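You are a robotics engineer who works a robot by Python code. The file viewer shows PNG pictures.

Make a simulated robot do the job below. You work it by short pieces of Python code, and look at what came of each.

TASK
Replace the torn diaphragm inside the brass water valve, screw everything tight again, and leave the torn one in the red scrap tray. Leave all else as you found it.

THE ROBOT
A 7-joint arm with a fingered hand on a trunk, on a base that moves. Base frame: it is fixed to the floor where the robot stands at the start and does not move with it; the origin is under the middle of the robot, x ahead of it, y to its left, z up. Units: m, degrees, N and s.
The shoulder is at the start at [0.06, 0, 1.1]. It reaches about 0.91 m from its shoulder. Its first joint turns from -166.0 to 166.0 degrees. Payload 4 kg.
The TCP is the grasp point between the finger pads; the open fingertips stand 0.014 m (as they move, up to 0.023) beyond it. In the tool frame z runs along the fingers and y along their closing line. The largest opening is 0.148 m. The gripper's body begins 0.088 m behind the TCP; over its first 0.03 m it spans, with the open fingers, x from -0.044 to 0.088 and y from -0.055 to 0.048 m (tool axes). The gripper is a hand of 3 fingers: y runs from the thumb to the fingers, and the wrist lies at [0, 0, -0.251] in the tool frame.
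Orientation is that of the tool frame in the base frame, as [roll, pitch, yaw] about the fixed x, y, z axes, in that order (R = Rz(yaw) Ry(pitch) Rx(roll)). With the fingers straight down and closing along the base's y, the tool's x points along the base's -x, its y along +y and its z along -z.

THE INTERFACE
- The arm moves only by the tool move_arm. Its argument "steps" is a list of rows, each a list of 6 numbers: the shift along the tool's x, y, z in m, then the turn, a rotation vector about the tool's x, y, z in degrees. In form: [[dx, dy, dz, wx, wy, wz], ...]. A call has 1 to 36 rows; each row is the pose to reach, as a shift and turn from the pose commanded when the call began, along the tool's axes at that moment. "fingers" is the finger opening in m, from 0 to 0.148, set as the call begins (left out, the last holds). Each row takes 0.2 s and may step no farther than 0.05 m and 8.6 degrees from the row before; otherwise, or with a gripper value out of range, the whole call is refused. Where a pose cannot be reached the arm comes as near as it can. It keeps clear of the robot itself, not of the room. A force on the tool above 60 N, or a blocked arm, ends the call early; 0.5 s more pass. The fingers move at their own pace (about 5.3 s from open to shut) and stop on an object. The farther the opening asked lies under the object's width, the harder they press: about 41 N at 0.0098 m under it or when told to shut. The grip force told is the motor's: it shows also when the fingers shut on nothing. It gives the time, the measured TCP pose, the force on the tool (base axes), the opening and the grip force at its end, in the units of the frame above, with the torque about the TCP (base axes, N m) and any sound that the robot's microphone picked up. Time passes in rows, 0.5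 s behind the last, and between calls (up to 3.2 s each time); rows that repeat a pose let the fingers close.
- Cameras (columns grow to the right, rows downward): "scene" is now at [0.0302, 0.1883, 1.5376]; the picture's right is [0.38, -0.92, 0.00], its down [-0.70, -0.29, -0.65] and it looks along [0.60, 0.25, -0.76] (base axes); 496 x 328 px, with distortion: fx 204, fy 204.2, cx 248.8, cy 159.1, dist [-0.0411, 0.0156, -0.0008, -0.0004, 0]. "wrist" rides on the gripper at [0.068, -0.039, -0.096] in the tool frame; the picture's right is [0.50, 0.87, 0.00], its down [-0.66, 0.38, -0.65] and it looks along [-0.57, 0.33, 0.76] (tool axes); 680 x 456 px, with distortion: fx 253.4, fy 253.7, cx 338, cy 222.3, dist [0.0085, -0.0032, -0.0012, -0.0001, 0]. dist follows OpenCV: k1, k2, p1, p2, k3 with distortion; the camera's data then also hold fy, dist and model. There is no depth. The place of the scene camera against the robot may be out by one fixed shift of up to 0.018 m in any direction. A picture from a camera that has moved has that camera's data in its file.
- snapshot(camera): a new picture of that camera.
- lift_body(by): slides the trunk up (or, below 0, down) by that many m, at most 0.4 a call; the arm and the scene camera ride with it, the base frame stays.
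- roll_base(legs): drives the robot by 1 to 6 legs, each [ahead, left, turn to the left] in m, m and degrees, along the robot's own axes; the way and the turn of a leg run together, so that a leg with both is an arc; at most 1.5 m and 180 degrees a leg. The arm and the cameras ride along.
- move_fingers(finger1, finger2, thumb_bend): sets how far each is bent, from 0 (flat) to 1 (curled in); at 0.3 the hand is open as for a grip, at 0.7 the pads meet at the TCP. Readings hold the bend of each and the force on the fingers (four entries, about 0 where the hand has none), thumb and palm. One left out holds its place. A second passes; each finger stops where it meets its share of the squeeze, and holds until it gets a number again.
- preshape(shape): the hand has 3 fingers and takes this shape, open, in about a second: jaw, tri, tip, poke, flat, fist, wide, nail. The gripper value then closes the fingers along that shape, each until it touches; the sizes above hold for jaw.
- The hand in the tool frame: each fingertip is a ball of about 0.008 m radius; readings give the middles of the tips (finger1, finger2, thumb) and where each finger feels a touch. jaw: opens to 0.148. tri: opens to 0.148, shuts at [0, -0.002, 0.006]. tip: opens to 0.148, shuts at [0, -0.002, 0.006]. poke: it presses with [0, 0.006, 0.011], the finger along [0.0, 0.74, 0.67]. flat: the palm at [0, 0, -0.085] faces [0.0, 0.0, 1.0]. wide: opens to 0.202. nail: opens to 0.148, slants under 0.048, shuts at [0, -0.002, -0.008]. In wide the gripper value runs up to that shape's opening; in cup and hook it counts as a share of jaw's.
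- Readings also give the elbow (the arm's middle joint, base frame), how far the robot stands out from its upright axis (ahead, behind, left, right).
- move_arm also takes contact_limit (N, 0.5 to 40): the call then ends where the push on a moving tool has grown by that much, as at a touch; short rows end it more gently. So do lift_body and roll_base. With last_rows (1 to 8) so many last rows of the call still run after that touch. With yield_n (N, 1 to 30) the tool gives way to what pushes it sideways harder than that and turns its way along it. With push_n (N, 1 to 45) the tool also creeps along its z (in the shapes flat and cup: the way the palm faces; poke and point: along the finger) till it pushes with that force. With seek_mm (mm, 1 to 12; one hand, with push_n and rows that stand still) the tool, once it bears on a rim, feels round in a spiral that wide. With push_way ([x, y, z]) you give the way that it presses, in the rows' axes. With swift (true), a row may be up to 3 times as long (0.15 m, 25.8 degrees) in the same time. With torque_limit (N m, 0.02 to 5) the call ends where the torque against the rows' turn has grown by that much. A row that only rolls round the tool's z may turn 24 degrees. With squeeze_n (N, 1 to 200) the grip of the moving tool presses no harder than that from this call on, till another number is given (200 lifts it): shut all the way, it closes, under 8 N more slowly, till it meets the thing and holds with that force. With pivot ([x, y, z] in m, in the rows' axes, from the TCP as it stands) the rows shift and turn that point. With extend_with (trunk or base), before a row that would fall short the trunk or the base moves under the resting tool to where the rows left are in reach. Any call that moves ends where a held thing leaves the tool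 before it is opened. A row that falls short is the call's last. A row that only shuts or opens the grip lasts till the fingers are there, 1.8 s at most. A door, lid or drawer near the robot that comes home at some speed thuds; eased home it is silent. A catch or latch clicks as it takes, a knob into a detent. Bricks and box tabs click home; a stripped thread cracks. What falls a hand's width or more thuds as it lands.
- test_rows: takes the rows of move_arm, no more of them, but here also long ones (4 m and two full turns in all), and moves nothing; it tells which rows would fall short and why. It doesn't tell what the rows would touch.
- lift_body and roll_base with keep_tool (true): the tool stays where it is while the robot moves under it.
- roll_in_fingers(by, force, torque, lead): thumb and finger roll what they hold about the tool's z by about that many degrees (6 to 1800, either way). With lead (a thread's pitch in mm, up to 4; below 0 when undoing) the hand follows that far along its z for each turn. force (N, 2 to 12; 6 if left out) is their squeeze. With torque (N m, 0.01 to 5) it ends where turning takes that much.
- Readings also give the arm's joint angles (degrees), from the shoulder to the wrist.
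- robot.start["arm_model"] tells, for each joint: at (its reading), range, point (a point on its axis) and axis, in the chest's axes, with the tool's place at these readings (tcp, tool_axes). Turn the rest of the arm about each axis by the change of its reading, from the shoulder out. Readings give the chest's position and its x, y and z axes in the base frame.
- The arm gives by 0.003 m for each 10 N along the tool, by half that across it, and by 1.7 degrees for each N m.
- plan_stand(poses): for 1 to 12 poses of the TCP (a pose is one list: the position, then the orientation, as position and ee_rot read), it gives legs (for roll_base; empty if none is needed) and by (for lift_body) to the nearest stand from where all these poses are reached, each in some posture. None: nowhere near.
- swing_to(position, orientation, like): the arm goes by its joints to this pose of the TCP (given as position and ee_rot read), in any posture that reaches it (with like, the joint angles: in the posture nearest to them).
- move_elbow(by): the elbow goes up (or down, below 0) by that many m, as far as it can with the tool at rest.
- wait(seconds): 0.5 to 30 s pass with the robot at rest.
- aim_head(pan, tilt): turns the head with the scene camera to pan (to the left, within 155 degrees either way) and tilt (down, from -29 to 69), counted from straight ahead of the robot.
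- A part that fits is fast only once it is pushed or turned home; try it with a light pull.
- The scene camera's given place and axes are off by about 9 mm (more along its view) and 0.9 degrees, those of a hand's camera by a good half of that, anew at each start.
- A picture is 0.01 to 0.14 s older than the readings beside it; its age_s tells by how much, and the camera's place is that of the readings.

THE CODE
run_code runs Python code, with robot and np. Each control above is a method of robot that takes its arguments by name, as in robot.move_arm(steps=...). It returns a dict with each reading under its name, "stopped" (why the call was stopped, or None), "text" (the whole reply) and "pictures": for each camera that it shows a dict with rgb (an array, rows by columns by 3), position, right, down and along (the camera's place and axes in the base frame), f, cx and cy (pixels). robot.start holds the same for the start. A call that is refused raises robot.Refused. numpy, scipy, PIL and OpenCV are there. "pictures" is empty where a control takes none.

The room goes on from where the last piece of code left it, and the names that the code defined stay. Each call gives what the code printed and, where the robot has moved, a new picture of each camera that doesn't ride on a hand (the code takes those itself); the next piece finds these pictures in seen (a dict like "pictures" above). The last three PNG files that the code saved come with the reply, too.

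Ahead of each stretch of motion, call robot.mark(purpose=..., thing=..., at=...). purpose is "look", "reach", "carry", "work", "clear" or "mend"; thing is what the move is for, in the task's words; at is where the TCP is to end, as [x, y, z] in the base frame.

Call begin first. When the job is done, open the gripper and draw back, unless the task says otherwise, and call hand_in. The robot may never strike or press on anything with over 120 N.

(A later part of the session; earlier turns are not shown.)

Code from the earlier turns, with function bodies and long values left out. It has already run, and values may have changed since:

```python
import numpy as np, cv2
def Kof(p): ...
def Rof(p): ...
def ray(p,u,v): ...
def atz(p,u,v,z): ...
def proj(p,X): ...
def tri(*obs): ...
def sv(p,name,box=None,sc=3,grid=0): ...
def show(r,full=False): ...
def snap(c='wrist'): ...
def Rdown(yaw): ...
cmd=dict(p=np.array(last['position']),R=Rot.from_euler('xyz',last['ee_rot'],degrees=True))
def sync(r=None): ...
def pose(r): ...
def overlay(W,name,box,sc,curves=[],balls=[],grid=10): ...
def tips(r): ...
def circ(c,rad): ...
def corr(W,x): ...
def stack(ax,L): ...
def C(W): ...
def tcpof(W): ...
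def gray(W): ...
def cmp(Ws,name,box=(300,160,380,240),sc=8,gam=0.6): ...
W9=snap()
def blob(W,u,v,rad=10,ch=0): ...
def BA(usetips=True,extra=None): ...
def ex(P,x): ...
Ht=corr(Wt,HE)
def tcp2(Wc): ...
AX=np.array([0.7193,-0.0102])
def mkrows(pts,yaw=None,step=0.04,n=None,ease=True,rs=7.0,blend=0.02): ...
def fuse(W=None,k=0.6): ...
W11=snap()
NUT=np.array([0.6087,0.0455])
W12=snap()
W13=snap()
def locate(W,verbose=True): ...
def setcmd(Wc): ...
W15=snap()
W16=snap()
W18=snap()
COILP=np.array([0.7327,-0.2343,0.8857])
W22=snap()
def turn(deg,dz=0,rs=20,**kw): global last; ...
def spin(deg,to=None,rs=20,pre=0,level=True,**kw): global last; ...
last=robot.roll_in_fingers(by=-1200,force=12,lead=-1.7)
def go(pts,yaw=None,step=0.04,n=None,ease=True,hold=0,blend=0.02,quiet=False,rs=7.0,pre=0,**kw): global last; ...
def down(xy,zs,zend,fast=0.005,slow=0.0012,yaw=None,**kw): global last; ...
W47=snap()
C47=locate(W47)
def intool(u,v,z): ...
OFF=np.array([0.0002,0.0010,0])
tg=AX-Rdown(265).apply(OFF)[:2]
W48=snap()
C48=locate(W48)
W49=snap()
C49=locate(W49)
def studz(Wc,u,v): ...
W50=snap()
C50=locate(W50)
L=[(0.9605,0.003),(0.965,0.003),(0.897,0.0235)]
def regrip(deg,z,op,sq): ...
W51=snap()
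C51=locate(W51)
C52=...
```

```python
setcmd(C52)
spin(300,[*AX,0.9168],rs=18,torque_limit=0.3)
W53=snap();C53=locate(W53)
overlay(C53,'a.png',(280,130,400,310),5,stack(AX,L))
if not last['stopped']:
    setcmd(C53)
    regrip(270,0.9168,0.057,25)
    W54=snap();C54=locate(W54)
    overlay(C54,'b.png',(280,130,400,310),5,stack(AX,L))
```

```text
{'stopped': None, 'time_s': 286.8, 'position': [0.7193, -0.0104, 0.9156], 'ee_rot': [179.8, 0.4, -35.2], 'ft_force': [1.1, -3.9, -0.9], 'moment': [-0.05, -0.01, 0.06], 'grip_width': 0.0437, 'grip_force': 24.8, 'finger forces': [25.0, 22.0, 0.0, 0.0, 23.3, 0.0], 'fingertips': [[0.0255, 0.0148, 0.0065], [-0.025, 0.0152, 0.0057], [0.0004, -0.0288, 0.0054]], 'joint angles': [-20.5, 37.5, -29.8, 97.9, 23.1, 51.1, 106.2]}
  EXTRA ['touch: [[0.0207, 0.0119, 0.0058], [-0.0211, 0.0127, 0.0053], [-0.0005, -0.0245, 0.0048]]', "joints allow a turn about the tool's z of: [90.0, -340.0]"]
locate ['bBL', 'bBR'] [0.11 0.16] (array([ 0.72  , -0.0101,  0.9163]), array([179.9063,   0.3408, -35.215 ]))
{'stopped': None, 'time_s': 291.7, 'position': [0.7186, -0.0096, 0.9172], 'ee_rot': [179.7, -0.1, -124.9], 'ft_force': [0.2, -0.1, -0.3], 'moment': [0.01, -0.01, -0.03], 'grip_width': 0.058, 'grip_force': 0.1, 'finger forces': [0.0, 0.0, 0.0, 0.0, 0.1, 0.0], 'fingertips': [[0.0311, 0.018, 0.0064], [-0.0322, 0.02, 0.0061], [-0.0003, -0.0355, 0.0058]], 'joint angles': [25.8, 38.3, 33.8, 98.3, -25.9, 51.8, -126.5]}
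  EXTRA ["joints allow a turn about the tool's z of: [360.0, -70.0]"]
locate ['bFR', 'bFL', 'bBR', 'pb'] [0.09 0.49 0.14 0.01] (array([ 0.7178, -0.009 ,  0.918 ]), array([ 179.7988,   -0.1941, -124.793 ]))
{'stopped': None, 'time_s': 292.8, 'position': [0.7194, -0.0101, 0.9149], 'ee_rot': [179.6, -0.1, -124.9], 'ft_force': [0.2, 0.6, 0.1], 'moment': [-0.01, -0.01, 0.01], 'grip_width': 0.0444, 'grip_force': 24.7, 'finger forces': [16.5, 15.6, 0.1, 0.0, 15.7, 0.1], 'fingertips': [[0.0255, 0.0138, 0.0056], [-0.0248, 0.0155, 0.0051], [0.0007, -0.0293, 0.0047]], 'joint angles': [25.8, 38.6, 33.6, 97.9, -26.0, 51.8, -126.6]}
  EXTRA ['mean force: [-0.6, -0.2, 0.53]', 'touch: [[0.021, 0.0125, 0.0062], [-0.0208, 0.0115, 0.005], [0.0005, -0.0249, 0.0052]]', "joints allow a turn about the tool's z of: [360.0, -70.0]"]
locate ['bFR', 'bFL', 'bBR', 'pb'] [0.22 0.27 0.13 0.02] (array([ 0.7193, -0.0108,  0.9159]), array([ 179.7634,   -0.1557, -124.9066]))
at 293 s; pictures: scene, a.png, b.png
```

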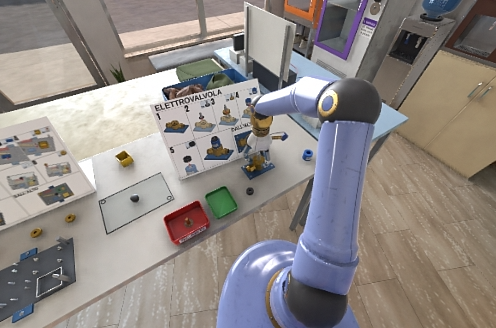

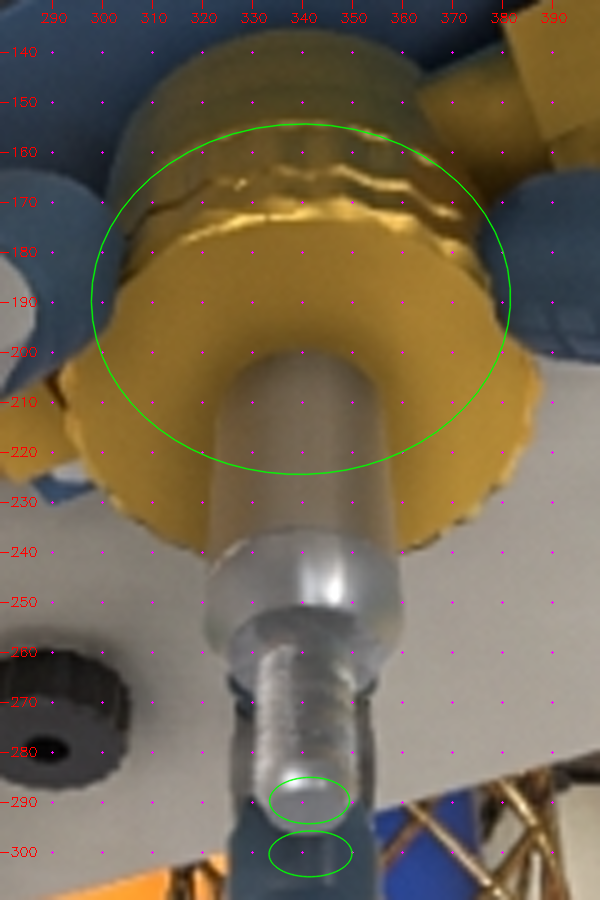

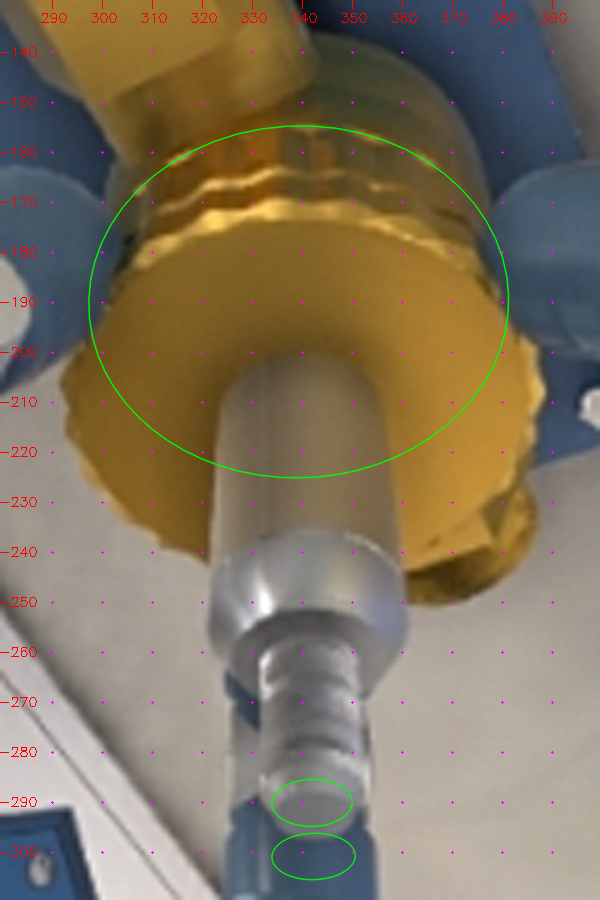

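```python
setcmd(C54)
spin(260,[*AX,0.9155],rs=8.5,torque_limit=0.35)
W55=snap();C55=locate(W55)
overlay(C55,'a.png',(280,130,400,310),5,stack(AX,L))
sv(np.vstack([W.get('rgb')[148:188,290:390] for W in (W22,W54,W55)]),'b.png',sc=8)
```

```text
{'stopped': 'stopped in row 27: the torque grew by the amount asked; the commanded pose is now the measured one', 'time_s': 299.0, 'position': [0.7185, -0.01, 0.9144], 'ee_rot': [-179.6, -0.1, 43.6], 'ft_force': [-0.2, 0.3, -0.4], 'moment': [-0.01, -0.02, 0.41], 'grip_width': 0.0451, 'grip_force': 25.4, 'finger forces': [22.6, 24.5, 0.0, 0.1, 23.7, 0.1], 'fingertips': [[0.0261, 0.0123, 0.0046], [-0.0236, 0.0165, 0.0051], [0.0013, -0.0289, 0.0048]], 'joint angles': [-7.0, 34.6, -11.2, 98.2, 9.0, 48.2, 38.2]}
  EXTRA ['touch: [[0.0223, 0.0106, 0.0053], [-0.0199, 0.0134, 0.005], [0.0011, -0.0232, 0.0052]]', "joints allow a turn about the tool's z of: [170.0, -260.0]", 'stopped in row 27: the torque grew by the amount asked; the commanded pose is now the measured one']
locate ['bFL', 'bBL', 'pm'] [0.2  0.06 0.13] (array([ 0.7191, -0.0092,  0.9145]), array([-179.5068,   -0.2666,   43.4803]))
at 299 s; pictures: scene, a.png, b.png
```

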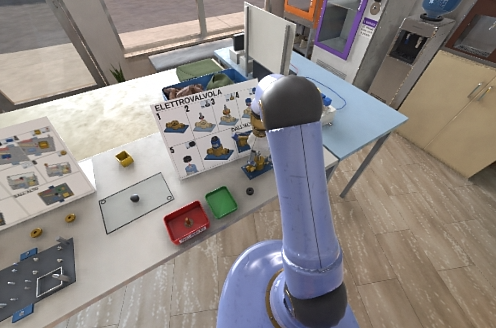

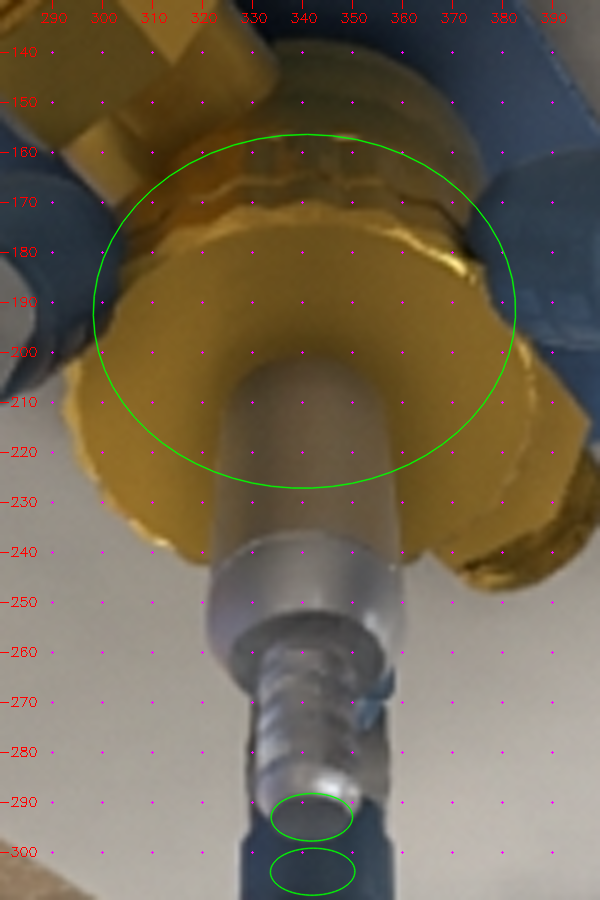

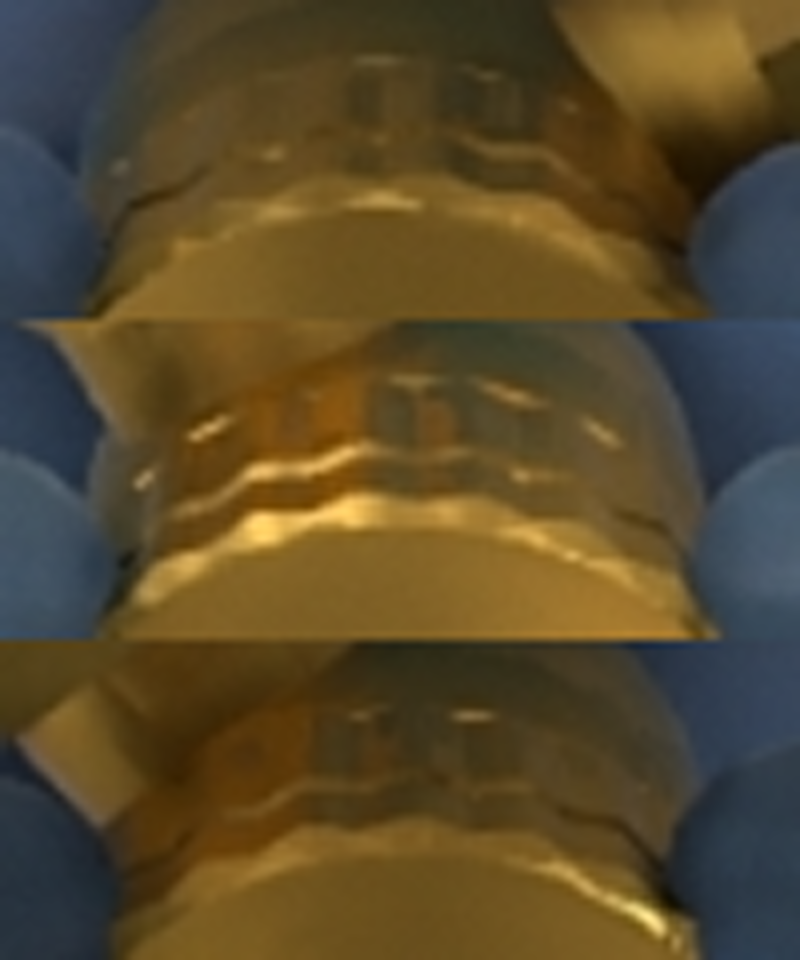

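```python
setcmd(C55)
turn(12,rs=2,torque_limit=0.22)
W56=snap();C56=locate(W56)
sv(np.vstack([W.get('rgb')[148:248,285:395] for W in (W55,W56)]),'b.png',sc=6)
```

```text
{'stopped': 'stopped in row 3: the torque grew by the amount asked; the commanded pose is now the measured one', 'time_s': 300.0, 'position': [0.7185, -0.0099, 0.9143], 'ee_rot': [-179.6, -0.3, 42.0], 'ft_force': [-0.4, 0.5, 1.2], 'moment': [0.0, -0.01, 0.64], 'grip_width': 0.0451, 'grip_force': 25.1, 'finger forces': [23.1, 26.0, 0.1, 0.0, 24.2, 0.0], 'fingertips': [[0.0261, 0.0123, 0.0046], [-0.0236, 0.0165, 0.0051], [0.0013, -0.0289, 0.0048]], 'joint angles': [-7.2, 34.6, -11.5, 98.2, 9.4, 48.2, 39.3]}
  EXTRA ['touch: [[0.0213, 0.011, 0.0049], [-0.0197, 0.0138, 0.005], [0.0007, -0.0243, 0.0051]]', "joints allow a turn about the tool's z of: [170.0, -260.0]", 'stopped in row 3: the torque grew by the amount asked; the commanded pose is now the measured one']
locate ['bFL', 'bBL', 'pb3', 'pm'] [0.2  0.06 0.44 0.23] (array([ 0.719 , -0.009 ,  0.9145]), array([-179.49  ,   -0.2592,   41.938 ]))
at 300 s; pictures: scene, b.png
```

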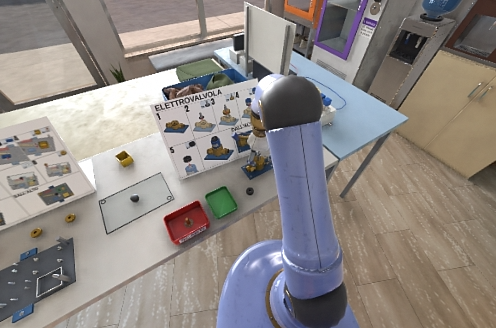

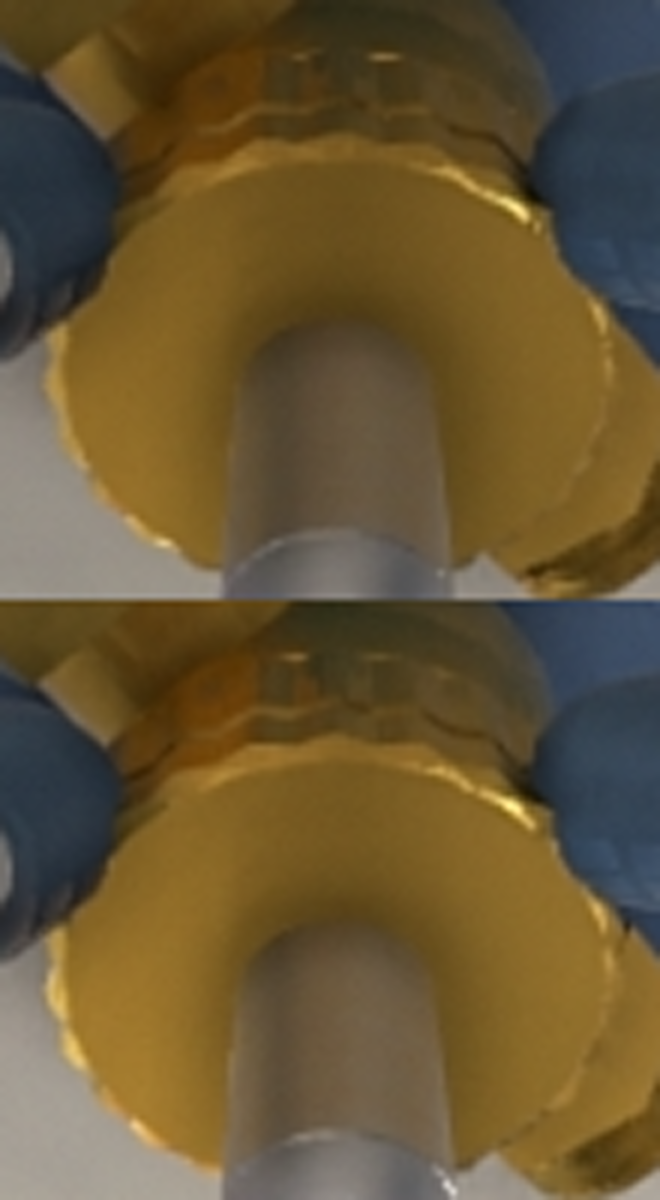

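```python
setcmd(C56)
robot.mark(purpose='clear',thing='brass bonnet of the valve',at=[*AX,0.945])
go([*AX,0.945],pre=3,n=2,ease=False,fingers=0.058)
W57=snap();C57=locate(W57);setcmd(C57)
overlay(C57,'a.png',(280,100,400,280),5,stack(AX,[(0.9605,0.003),(0.913,0.0235),(0.896,0.0243)]))
robot.mark(purpose='reach',thing='blue coil of the valve',at=COILP.tolist())
go([[*AX,1.0],[*COILP[:2],0.985],[*COILP[:2],0.916]],yaw=160,blend=[0.02,0.035],rs=8.3)
W58=snap();C58=locate(W58);fuse(W58,0.8)
overlay(C58,'b.png',(280,100,400,280),5,stack(COILP,[(0.8935,0.0195),(0.8935,0.0093)]))
```

```text
{'stopped': None, 'time_s': 302.3, 'position': [0.7197, -0.011, 0.9454], 'ee_rot': [-179.5, -0.1, 41.0], 'ft_force': [0.9, -0.3, 0.2], 'moment': [0.02, -0.02, 0.05], 'grip_width': 0.0569, 'grip_force': 0.0, 'finger forces': [0.0, 0.0, 0.0, 0.0, 0.0, 0.0], 'fingertips': [[0.0319, 0.0178, 0.0056], [-0.0319, 0.0191, 0.0059], [-0.0001, -0.0375, 0.0058]], 'joint angles': [-7.6, 31.9, -12.4, 96.7, 8.8, 52.5, 40.7]}
  EXTRA ["joints allow a turn about the tool's z of: [170.0, -260.0]"]
locate ['bFL', 'bBL', 'pm'] [0.18 0.22 0.06] (array([ 0.7203, -0.0105,  0.9455]), array([-179.4718,   -0.2534,   41.0496]))
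{'stopped': None, 'time_s': 306.9, 'position': [0.7299, -0.2345, 0.9163], 'ee_rot': [-179.9, -0.3, 160.0], 'ft_force': [0.3, 0.1, -0.6], 'moment': [0.01, -0.01, -0.03], 'grip_width': 0.0569, 'grip_force': 0.1, 'finger forces': [0.0, 0.0, 0.0, 0.0, 0.1, 0.0], 'fingertips': [[0.0319, 0.0178, 0.0056], [-0.0319, 0.0191, 0.0059], [-0.0001, -0.0375, 0.0058]], 'joint angles': [31.1, 43.9, 9.0, 80.1, -7.6, 56.7, -90.4]}
  EXTRA ["joints allow a turn about the tool's z of: [300.0, -110.0]"]
locate ['bFR', 'pb', 'pm'] [0.4 0.3 0.2] (array([ 0.7306, -0.2334,  0.9172]), array([-179.8178,   -0.2618,  159.9609]))
cmd [ 0.7305 -0.2344  0.9167] [-179.8948   -0.2192  159.9972]
at 307 s; pictures: scene, a.png, b.png
```

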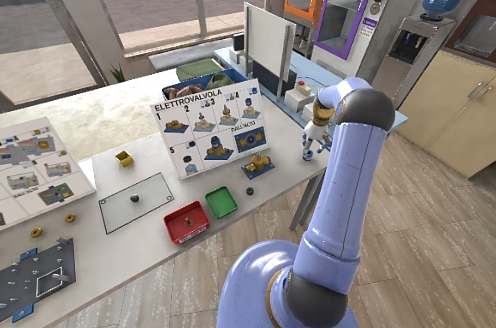

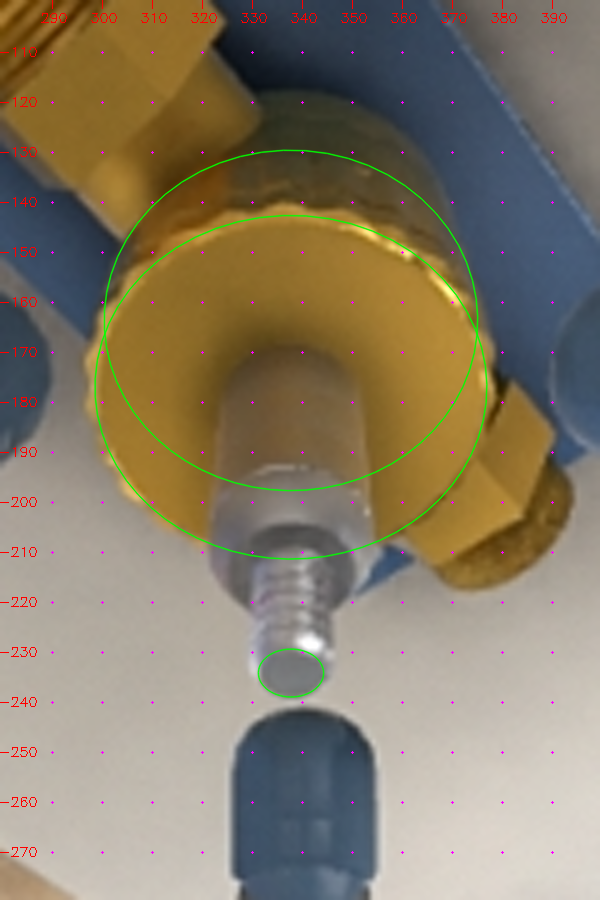

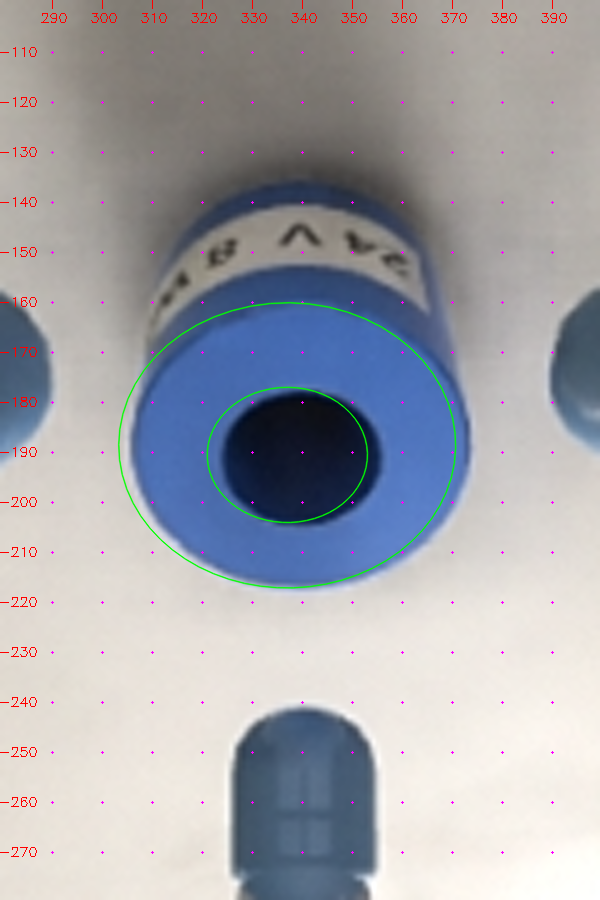

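```python
c=atz(C58,339.9,191.3,0.8935);print(c)
setcmd(C58)
go([c[0],c[1],0.886],yaw=160,step=0.016,fingers=0.05)
W59=snap()
go(cmd['p'],n=1,hold=3,fingers=0.0,squeeze_n=12)
W60=snap();fuse(W60,0.6);p0=cmd['p'].copy()
if 0.032<last['grip_width']<0.04:
    robot.mark(purpose='carry',thing='blue coil of the valve',at=[*AX,0.9405])
    go([[p0[0],p0[1],1.005],[*AX,1.012],[*AX,0.993]],yaw=160,blend=[0.05,0.009],step=0.045)
    W61=snap();C61=locate(W61)
    cmp((W16,W61),'a.png',(290,100,390,260),7,0.9)
cmp((W18,W59,W60),'b.png',(290,140,390,260),4,0.9)
```

```text
[ 0.7326 -0.2325  0.8935]
{'stopped': None, 'time_s': 307.8, 'position': [0.7346, -0.2348, 0.8869], 'ee_rot': [-180.0, 0.3, 160.0], 'ft_force': [0.5, 0.3, 0.5], 'moment': [-0.04, -0.03, 0.03], 'grip_width': 0.05, 'grip_force': 0.1, 'finger forces': [0.0, 0.1, 0.0, 0.0, 0.0, 0.1], 'fingertips': [[0.0276, 0.0163, 0.0048], [-0.0281, 0.0155, 0.0061], [0.0004, -0.0332, 0.0064]], 'joint angles': [30.8, 46.5, 8.7, 81.2, -8.0, 52.6, -89.9]}
  EXTRA ["joints allow a turn about the tool's z of: [300.0, -110.0]"]
{'stopped': None, 'time_s': 309.6, 'position': [0.7348, -0.2349, 0.8866], 'ee_rot': [-180.0, 0.4, 160.0], 'ft_force': [-0.6, 0.6, -0.5], 'moment': [-0.02, -0.01, -0.02], 'grip_width': 0.0346, 'grip_force': 12.5, 'finger forces': [9.8, 9.8, 0.1, 0.0, 10.2, 0.0], 'fingertips': [[0.0218, 0.0125, 0.0053], [-0.0213, 0.0122, 0.0044], [-0.0002, -0.0245, 0.0067]], 'joint angles': [30.9, 46.5, 8.7, 81.2, -8.0, 52.6, -89.9]}
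  EXTRA ['mean force: [-0.05, -0.11, 0.02]', 'touch: [[0.0177, 0.0102, 0.005], [-0.0164, 0.0098, 0.0052], [0.0002, -0.0191, 0.006]]', "joints allow a turn about the tool's z of: [300.0, -110.0]"]
cmd [ 0.7333 -0.2337  0.8863] [-179.9486    0.1819  159.9763]
{'stopped': None, 'time_s': 312.4, 'position': [0.7198, -0.0091, 0.9922], 'ee_rot': [-179.9, 0.4, 160.0], 'ft_force': [0.1, -0.5, -1.1], 'moment': [0.01, 0.04, -0.03], 'grip_width': 0.0345, 'grip_force': 11.9, 'finger forces': [10.0, 10.0, 0.0, 0.0, 10.3, 0.0], 'fingertips': [[0.0218, 0.0125, 0.0053], [-0.0213, 0.0122, 0.0044], [-0.0002, -0.0245, 0.0067]], 'joint angles': [11.3, 27.8, 13.7, 94.2, -7.7, 58.6, -65.1]}
  EXTRA ['touch: [[0.0183, 0.01, 0.0052], [-0.0157, 0.0098, 0.0043], [0.0004, -0.0198, 0.0054]]', "joints allow a turn about the tool's z of: [290.0, -150.0]"]
locate ['bFR', 'bFL', 'bBL', 'bBR', 'pb2', 'pb4'] [0.17 0.08 0.14 0.14 0.2  0.19] (array([ 0.7188, -0.0092,  0.9923]), array([-179.8087,    0.2958,  159.9522]))
at 312 s; pictures: scene, a.png, b.png
```

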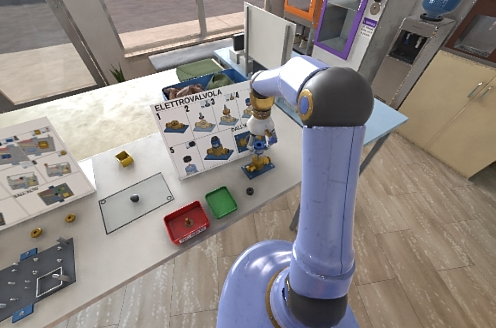

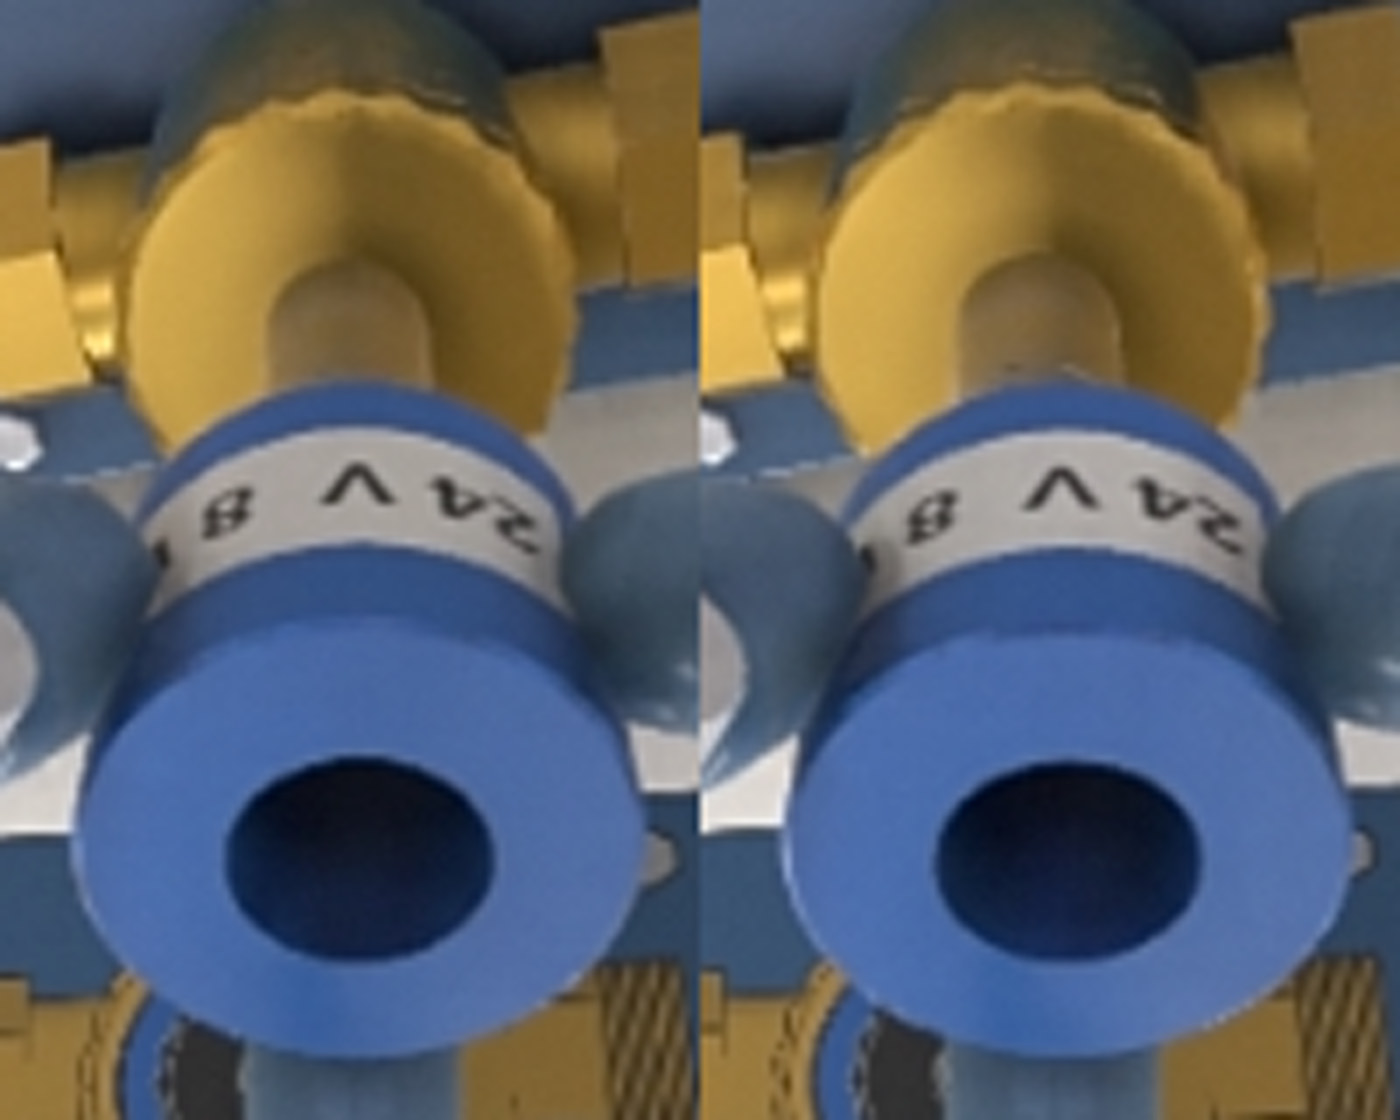

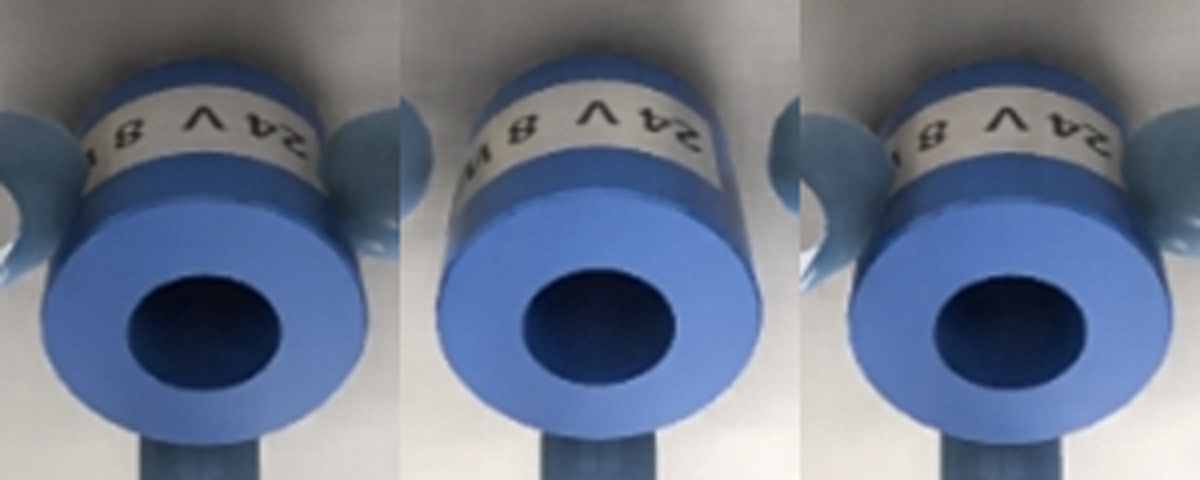

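```python
setcmd(C61)
tg=np.array([0.7194,-0.0110])
down(tg,0.980,0.967,fast=0.004,slow=0.0026,contact_limit=3)
W62=snap();C62=locate(W62)
if not last['stopped']:
    P,_=tcp2(C62);cmd['p']=(cmd['p']+P)/2
    down(tg,0.946,0.937,fast=0.0045,slow=0.0012,contact_limit=4)
W63=snap();C63=locate(W63)
cmp((W15,W63),'a.png',(290,110,390,270),7,0.9)
```

```text
{'stopped': None, 'time_s': 314.7, 'position': [0.7185, -0.0119, 0.967], 'ee_rot': [-179.9, 0.4, 160.0], 'ft_force': [0.6, 0.0, -0.8], 'moment': [0.0, -0.01, -0.01], 'grip_width': 0.0345, 'grip_force': 11.8, 'finger forces': [10.1, 10.0, 0.0, 0.0, 10.3, 0.0], 'fingertips': [[0.0218, 0.0125, 0.0053], [-0.0213, 0.0122, 0.0044], [-0.0002, -0.0245, 0.0067]], 'joint angles': [11.4, 29.8, 13.3, 96.0, -8.2, 54.8, -65.0]}
  EXTRA ['touch: [[0.018, 0.0101, 0.0047], [-0.0169, 0.0099, 0.0047], [-0.0006, -0.0184, 0.0058]]', "joints allow a turn about the tool's z of: [290.0, -150.0]"]
locate ['bFR', 'bFL', 'bBL', 'pb', 'pb2', 'pb3', 'pb4'] [0.11 0.09 0.15 0.14 0.11 0.04 0.14] (array([ 0.7189, -0.0122,  0.966 ]), array([-179.8954,    0.2818,  159.8854]))
{'stopped': "stopped in row 13: the force on the tool changed by as much as was asked; the commanded pose now lies on the row's line, as far along as the tool got", 'time_s': 317.9, 'position': [0.7209, -0.0123, 0.9399], 'ee_rot': [-179.9, 0.4, 160.0], 'ft_force': [-0.4, 0.0, 0.4], 'moment': [-0.03, 0.01, -0.03], 'grip_width': 0.0348, 'grip_force': 11.6, 'finger forces': [11.2, 10.4, 0.1, 0.0, 10.8, 0.0], 'fingertips': [[0.0218, 0.0125, 0.0053], [-0.0213, 0.0122, 0.0044], [-0.0002, -0.0245, 0.0067]], 'joint angles': [10.9, 32.2, 12.9, 97.3, -9.0, 51.2, -64.3]}
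  EXTRA ['touch: [[0.0179, 0.01, 0.0054], [-0.0163, 0.0098, 0.0048], [-0.0003, -0.0188, 0.0061]]', "joints allow a turn about the tool's z of: [290.0, -140.0]", "stopped in row 13: the force on the tool changed by as much as was asked; the commanded pose now lies on the row's line, as far along as the tool got"]
locate ['bFR', 'bFL', 'pb', 'pb2', 'pb3', 'pb4'] [0.08 0.19 0.1  0.13 0.09 0.24] (array([ 0.7196, -0.0113,  0.9403]), array([-179.8649,    0.3142,  159.8714]))
at 318 s; pictures: scene, a.png
```

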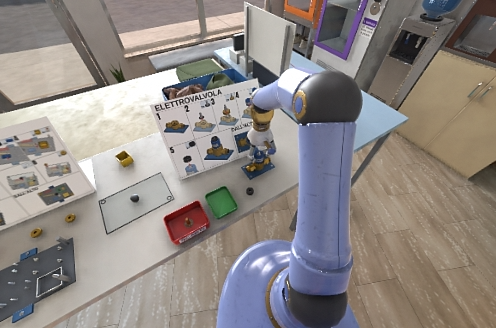

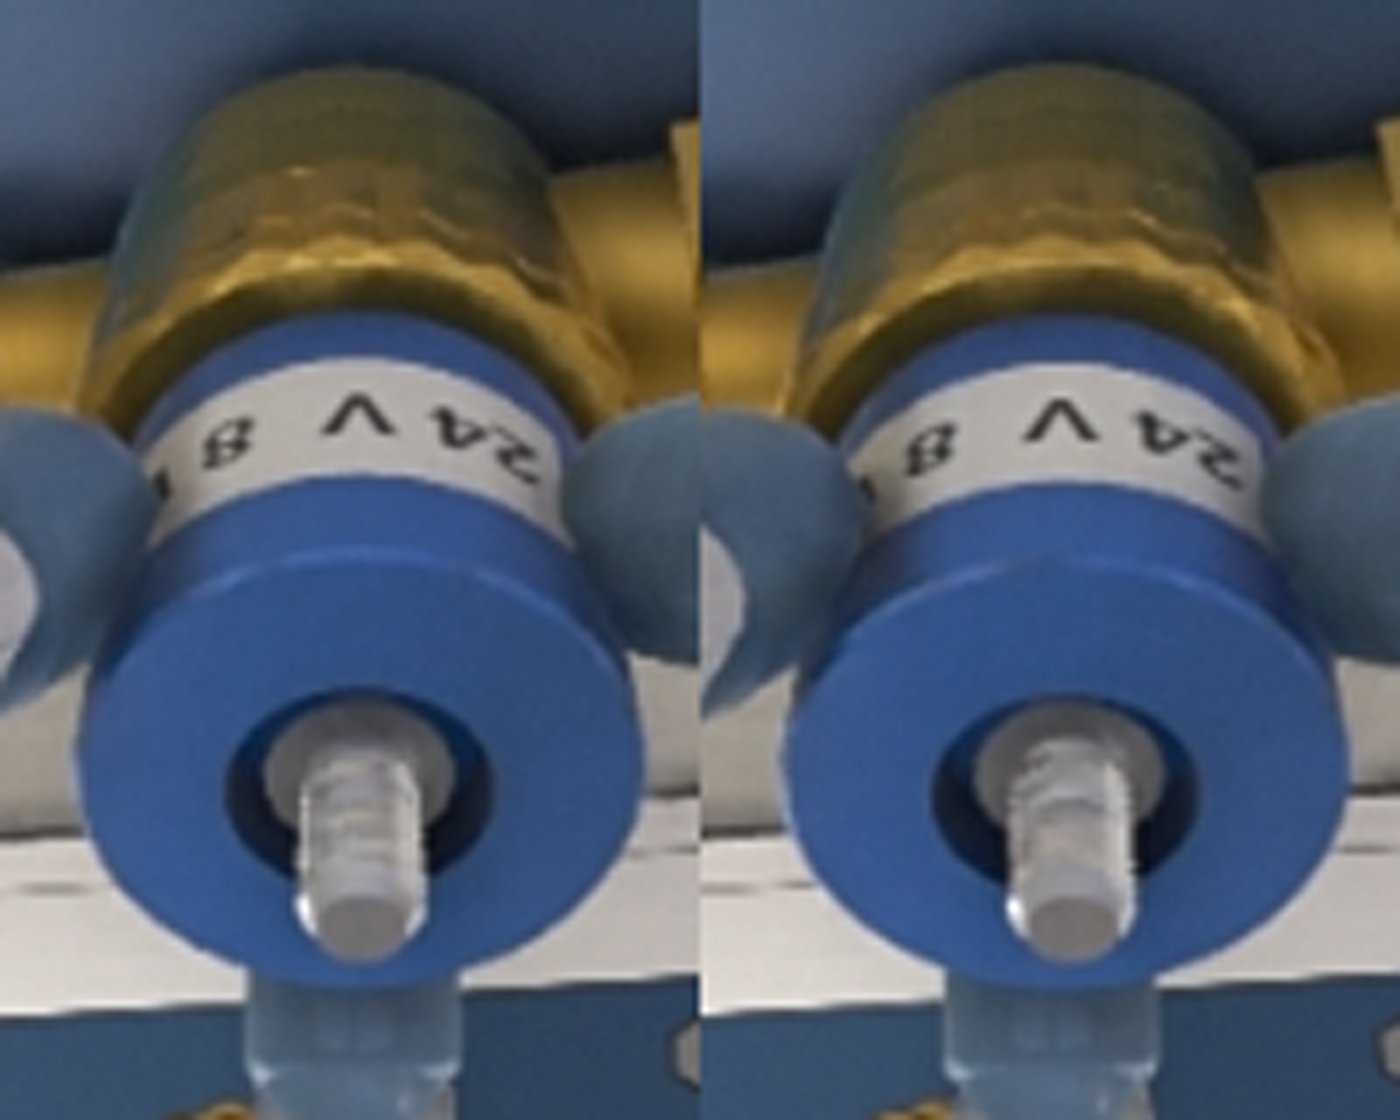

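```python
setcmd(C63);p0=cmd['p'].copy()
robot.mark(purpose='clear',thing='blue coil of the valve',at=[*AX,0.97])
go([*AX,0.970],pre=3,n=2,ease=False,fingers=0.052)
W64=snap();C64=locate(W64);setcmd(C64)
robot.mark(purpose='reach',thing='black nut of the valve',at=[*NUT,0.876])
go([[*AX,1.0],[*NUT,0.995],[*NUT,0.898]],yaw=200,blend=[0.012,0.045],fingers=0.044)
W65=snap();C65=locate(W65);fuse(W65,0.8)
cmp((W13,W64),'a.png',(290,100,390,230),6,0.9)
overlay(C65,'b.png',(290,130,390,240),9,stack(NUT,[(0.8735,0.0143),(0.8735,0.004)]))
```

```text
{'stopped': None, 'time_s': 320.2, 'position': [0.7197, -0.0101, 0.9698], 'ee_rot': [179.9, 0.4, 160.0], 'ft_force': [0.1, -0.1, -0.5], 'moment': [-0.01, 0.04, -0.02], 'grip_width': 0.0531, 'grip_force': 0.2, 'finger forces': [0.1, 0.0, 0.0, 0.1, 0.1, 0.0], 'fingertips': [[0.0293, 0.0169, 0.0057], [-0.0305, 0.0179, 0.0061], [-0.0006, -0.0338, 0.006]], 'joint angles': [11.2, 29.7, 13.4, 95.6, -8.2, 55.3, -64.8]}
  EXTRA ["joints allow a turn about the tool's z of: [290.0, -150.0]"]
locate ['bFR', 'bFL', 'bBL', 'pb', 'pb2', 'pb3', 'pb4'] [0.02 0.02 0.03 0.07 0.11 0.09 0.08] (array([ 0.7201, -0.0102,  0.9692]), array([-179.9866,    0.3317,  159.9439]))
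{'stopped': None, 'time_s': 322.5, 'position': [0.6087, 0.0449, 0.8996], 'ee_rot': [179.7, -0.4, -160.0], 'ft_force': [0.1, -0.6, 0.4], 'moment': [-0.02, -0.01, 0.01], 'grip_width': 0.0435, 'grip_force': 0.0, 'finger forces': [0.0, 0.1, 0.0, 0.1, 0.0, 0.0], 'fingertips': [[0.0263, 0.0156, 0.0064], [-0.0255, 0.0155, 0.0057], [-0.0001, -0.0291, 0.0061]], 'joint angles': [11.9, 23.8, 21.5, 123.1, -14.2, 35.7, -90.3]}
  EXTRA ["joints allow a turn about the tool's z of: [330.0, -120.0]"]
cmd [0.6082 0.0449 0.899 ] [ 179.7863   -0.3018 -160.0419]
at 322 s; pictures: scene, a.png, b.png
```

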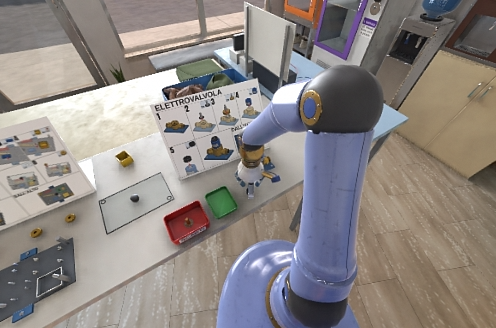

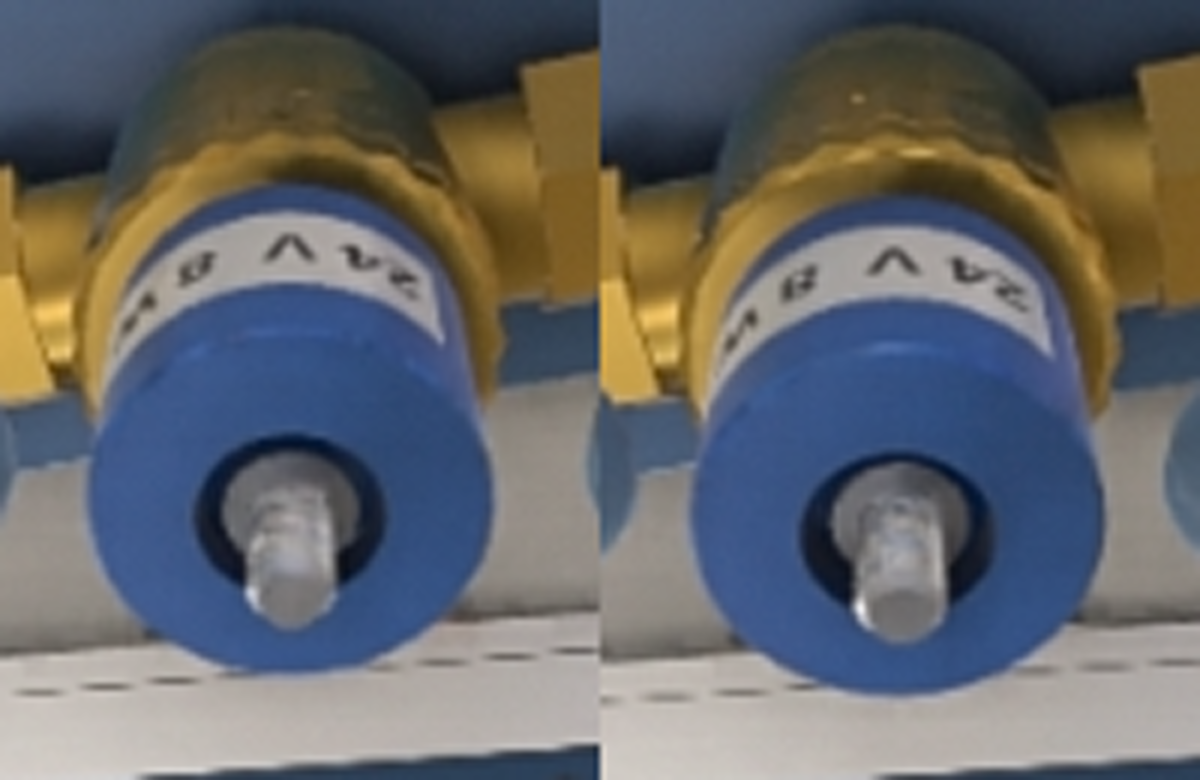

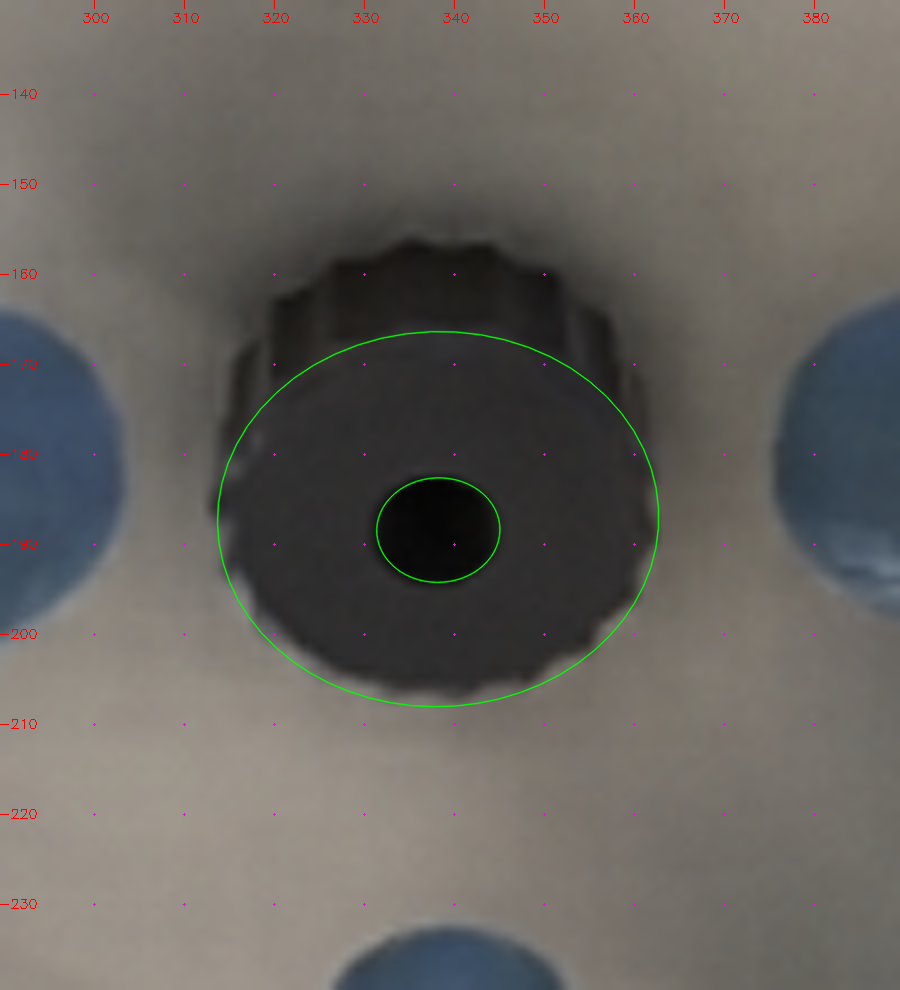

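```python
P,_=tcp2(C65);print(P)
cmd['p'][:2]=P[:2]
go([*NUT,0.8762],yaw=200,step=0.014,fingers=0.038)
W66=snap();print(tcpof(W66))
def hole(W,u=340,v=211):
    Q=dict(rgb=255-np.clip(W['rgb'].astype(int)*4,0,255).astype(np.uint8));return blob(Q,u,v,12)
print(hole(W11),hole(W12),hole(W66))
cmp((W11,W12,W66),'a.png',sc=6)
```

```text
[0.6075 0.0447 0.8988]
{'stopped': None, 'time_s': 323.6, 'position': [0.6102, 0.0455, 0.8765], 'ee_rot': [179.8, 0.1, -160.1], 'ft_force': [0.4, -0.1, -0.1], 'moment': [-0.02, 0.02, 0.0], 'grip_width': 0.0383, 'grip_force': 0.0, 'finger forces': [0.0, 0.1, 0.1, 0.0, 0.0, 0.0], 'fingertips': [[0.0225, 0.0126, 0.0062], [-0.0232, 0.0137, 0.006], [0.0007, -0.0273, 0.0054]], 'joint angles': [10.1, 26.9, 19.7, 123.7, -16.7, 31.7, -88.0]}
  EXTRA ["joints allow a turn about the tool's z of: [330.0, -130.0]"]
(array([0.6098, 0.0455, 0.8767]), array([-179.9771,    0.0754, -160.2907]))
(np.float64(339.9081460674157), np.float64(212.77921348314607)) (np.float64(340.082590170432), np.float64(210.32109591755847)) (np.float64(340.2411196911197), np.float64(209.77519305019305))
at 324 s; pictures: scene, a.png
```

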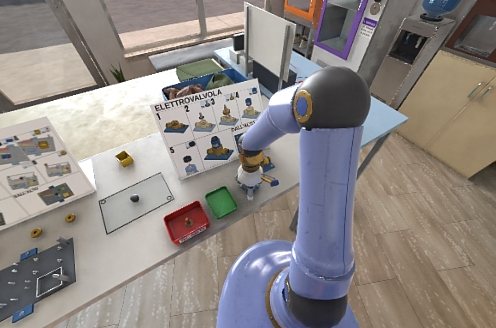

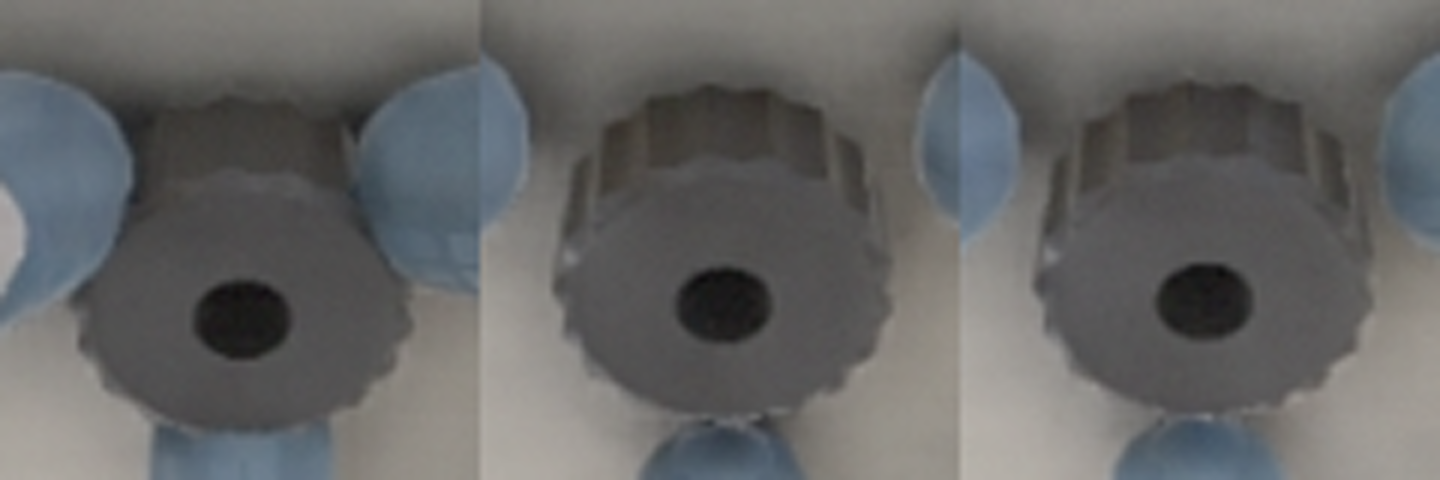

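```python
fuse(W66,0.5)
go(cmd['p'],n=1,hold=3,fingers=0.0,squeeze_n=12)
W67=snap();print(hole(W67));p0=cmd['p'].copy()
if 0.022<last['grip_width']<0.03:
    robot.mark(purpose='carry',thing='black nut of the valve',at=[*AX,0.967])
    go([[p0[0],p0[1],1.0],[*AX,1.0],[*AX,0.9825]],yaw=265,blend=[0.04,0.009],rs=8)
    W68=snap();C68=locate(W68);print(hole(W68))
    cmp((W9,W67,W68),'a.png',(295,130,385,240),sc=5)
```

```text
cmd [0.6094 0.0455 0.8764] [ 179.9558    0.0438 -160.0977]
{'stopped': None, 'time_s': 325.4, 'position': [0.6103, 0.0454, 0.8767], 'ee_rot': [179.9, 0.2, -160.1], 'ft_force': [-0.3, 0.4, -0.8], 'moment': [0.01, -0.01, -0.01], 'grip_width': 0.0267, 'grip_force': 11.5, 'finger forces': [10.2, 10.4, 0.0, 0.0, 10.3, 0.0], 'fingertips': [[0.018, 0.0102, 0.0057], [-0.0168, 0.0097, 0.0055], [0.0003, -0.0185, 0.0047]], 'joint angles': [10.1, 26.9, 19.7, 123.7, -16.7, 31.7, -88.0]}
  EXTRA ['mean force: [-0.02, -0.03, 0.11]', 'touch: [[0.0137, 0.0083, 0.0051], [-0.0124, 0.0069, 0.0046], [-0.0001, -0.0136, 0.0053]]', "joints allow a turn about the tool's z of: [330.0, -130.0]"]
(np.float64(341.1743277975484), np.float64(210.98037761961248))
{'stopped': None, 'time_s': 328.4, 'position': [0.7184, -0.0101, 0.9828], 'ee_rot': [180.0, 0.0, -94.9], 'ft_force': [-0.2, 0.0, 0.2], 'moment': [-0.03, 0.02, -0.01], 'grip_width': 0.0268, 'grip_force': 12.5, 'finger forces': [10.2, 10.4, 0.0, 0.1, 10.3, 0.1], 'fingertips': [[0.017, 0.0096, 0.0053], [-0.0168, 0.0097, 0.0055], [0.0003, -0.0185, 0.0047]], 'joint angles': [26.5, 32.2, 34.8, 94.6, -20.6, 59.8, -160.4]}
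  EXTRA ['touch: [[0.0128, 0.0083, 0.0048], [-0.0135, 0.0064, 0.0053], [0.0007, -0.0146, 0.0053]]', "joints allow a turn about the tool's z of: [360.0, -40.0]"]
locate ['bFR', 'bBR', 'pb', 'pb2', 'pm'] [0.19 0.13 0.08 0.15 0.62] (array([ 0.7199, -0.0097,  0.9829]), array([179.9127,  -0.0289, -94.873 ]))
(np.float64(341.1586757990868), np.float64(211.1759893455099))
at 328 s; pictures: scene, a.png
```

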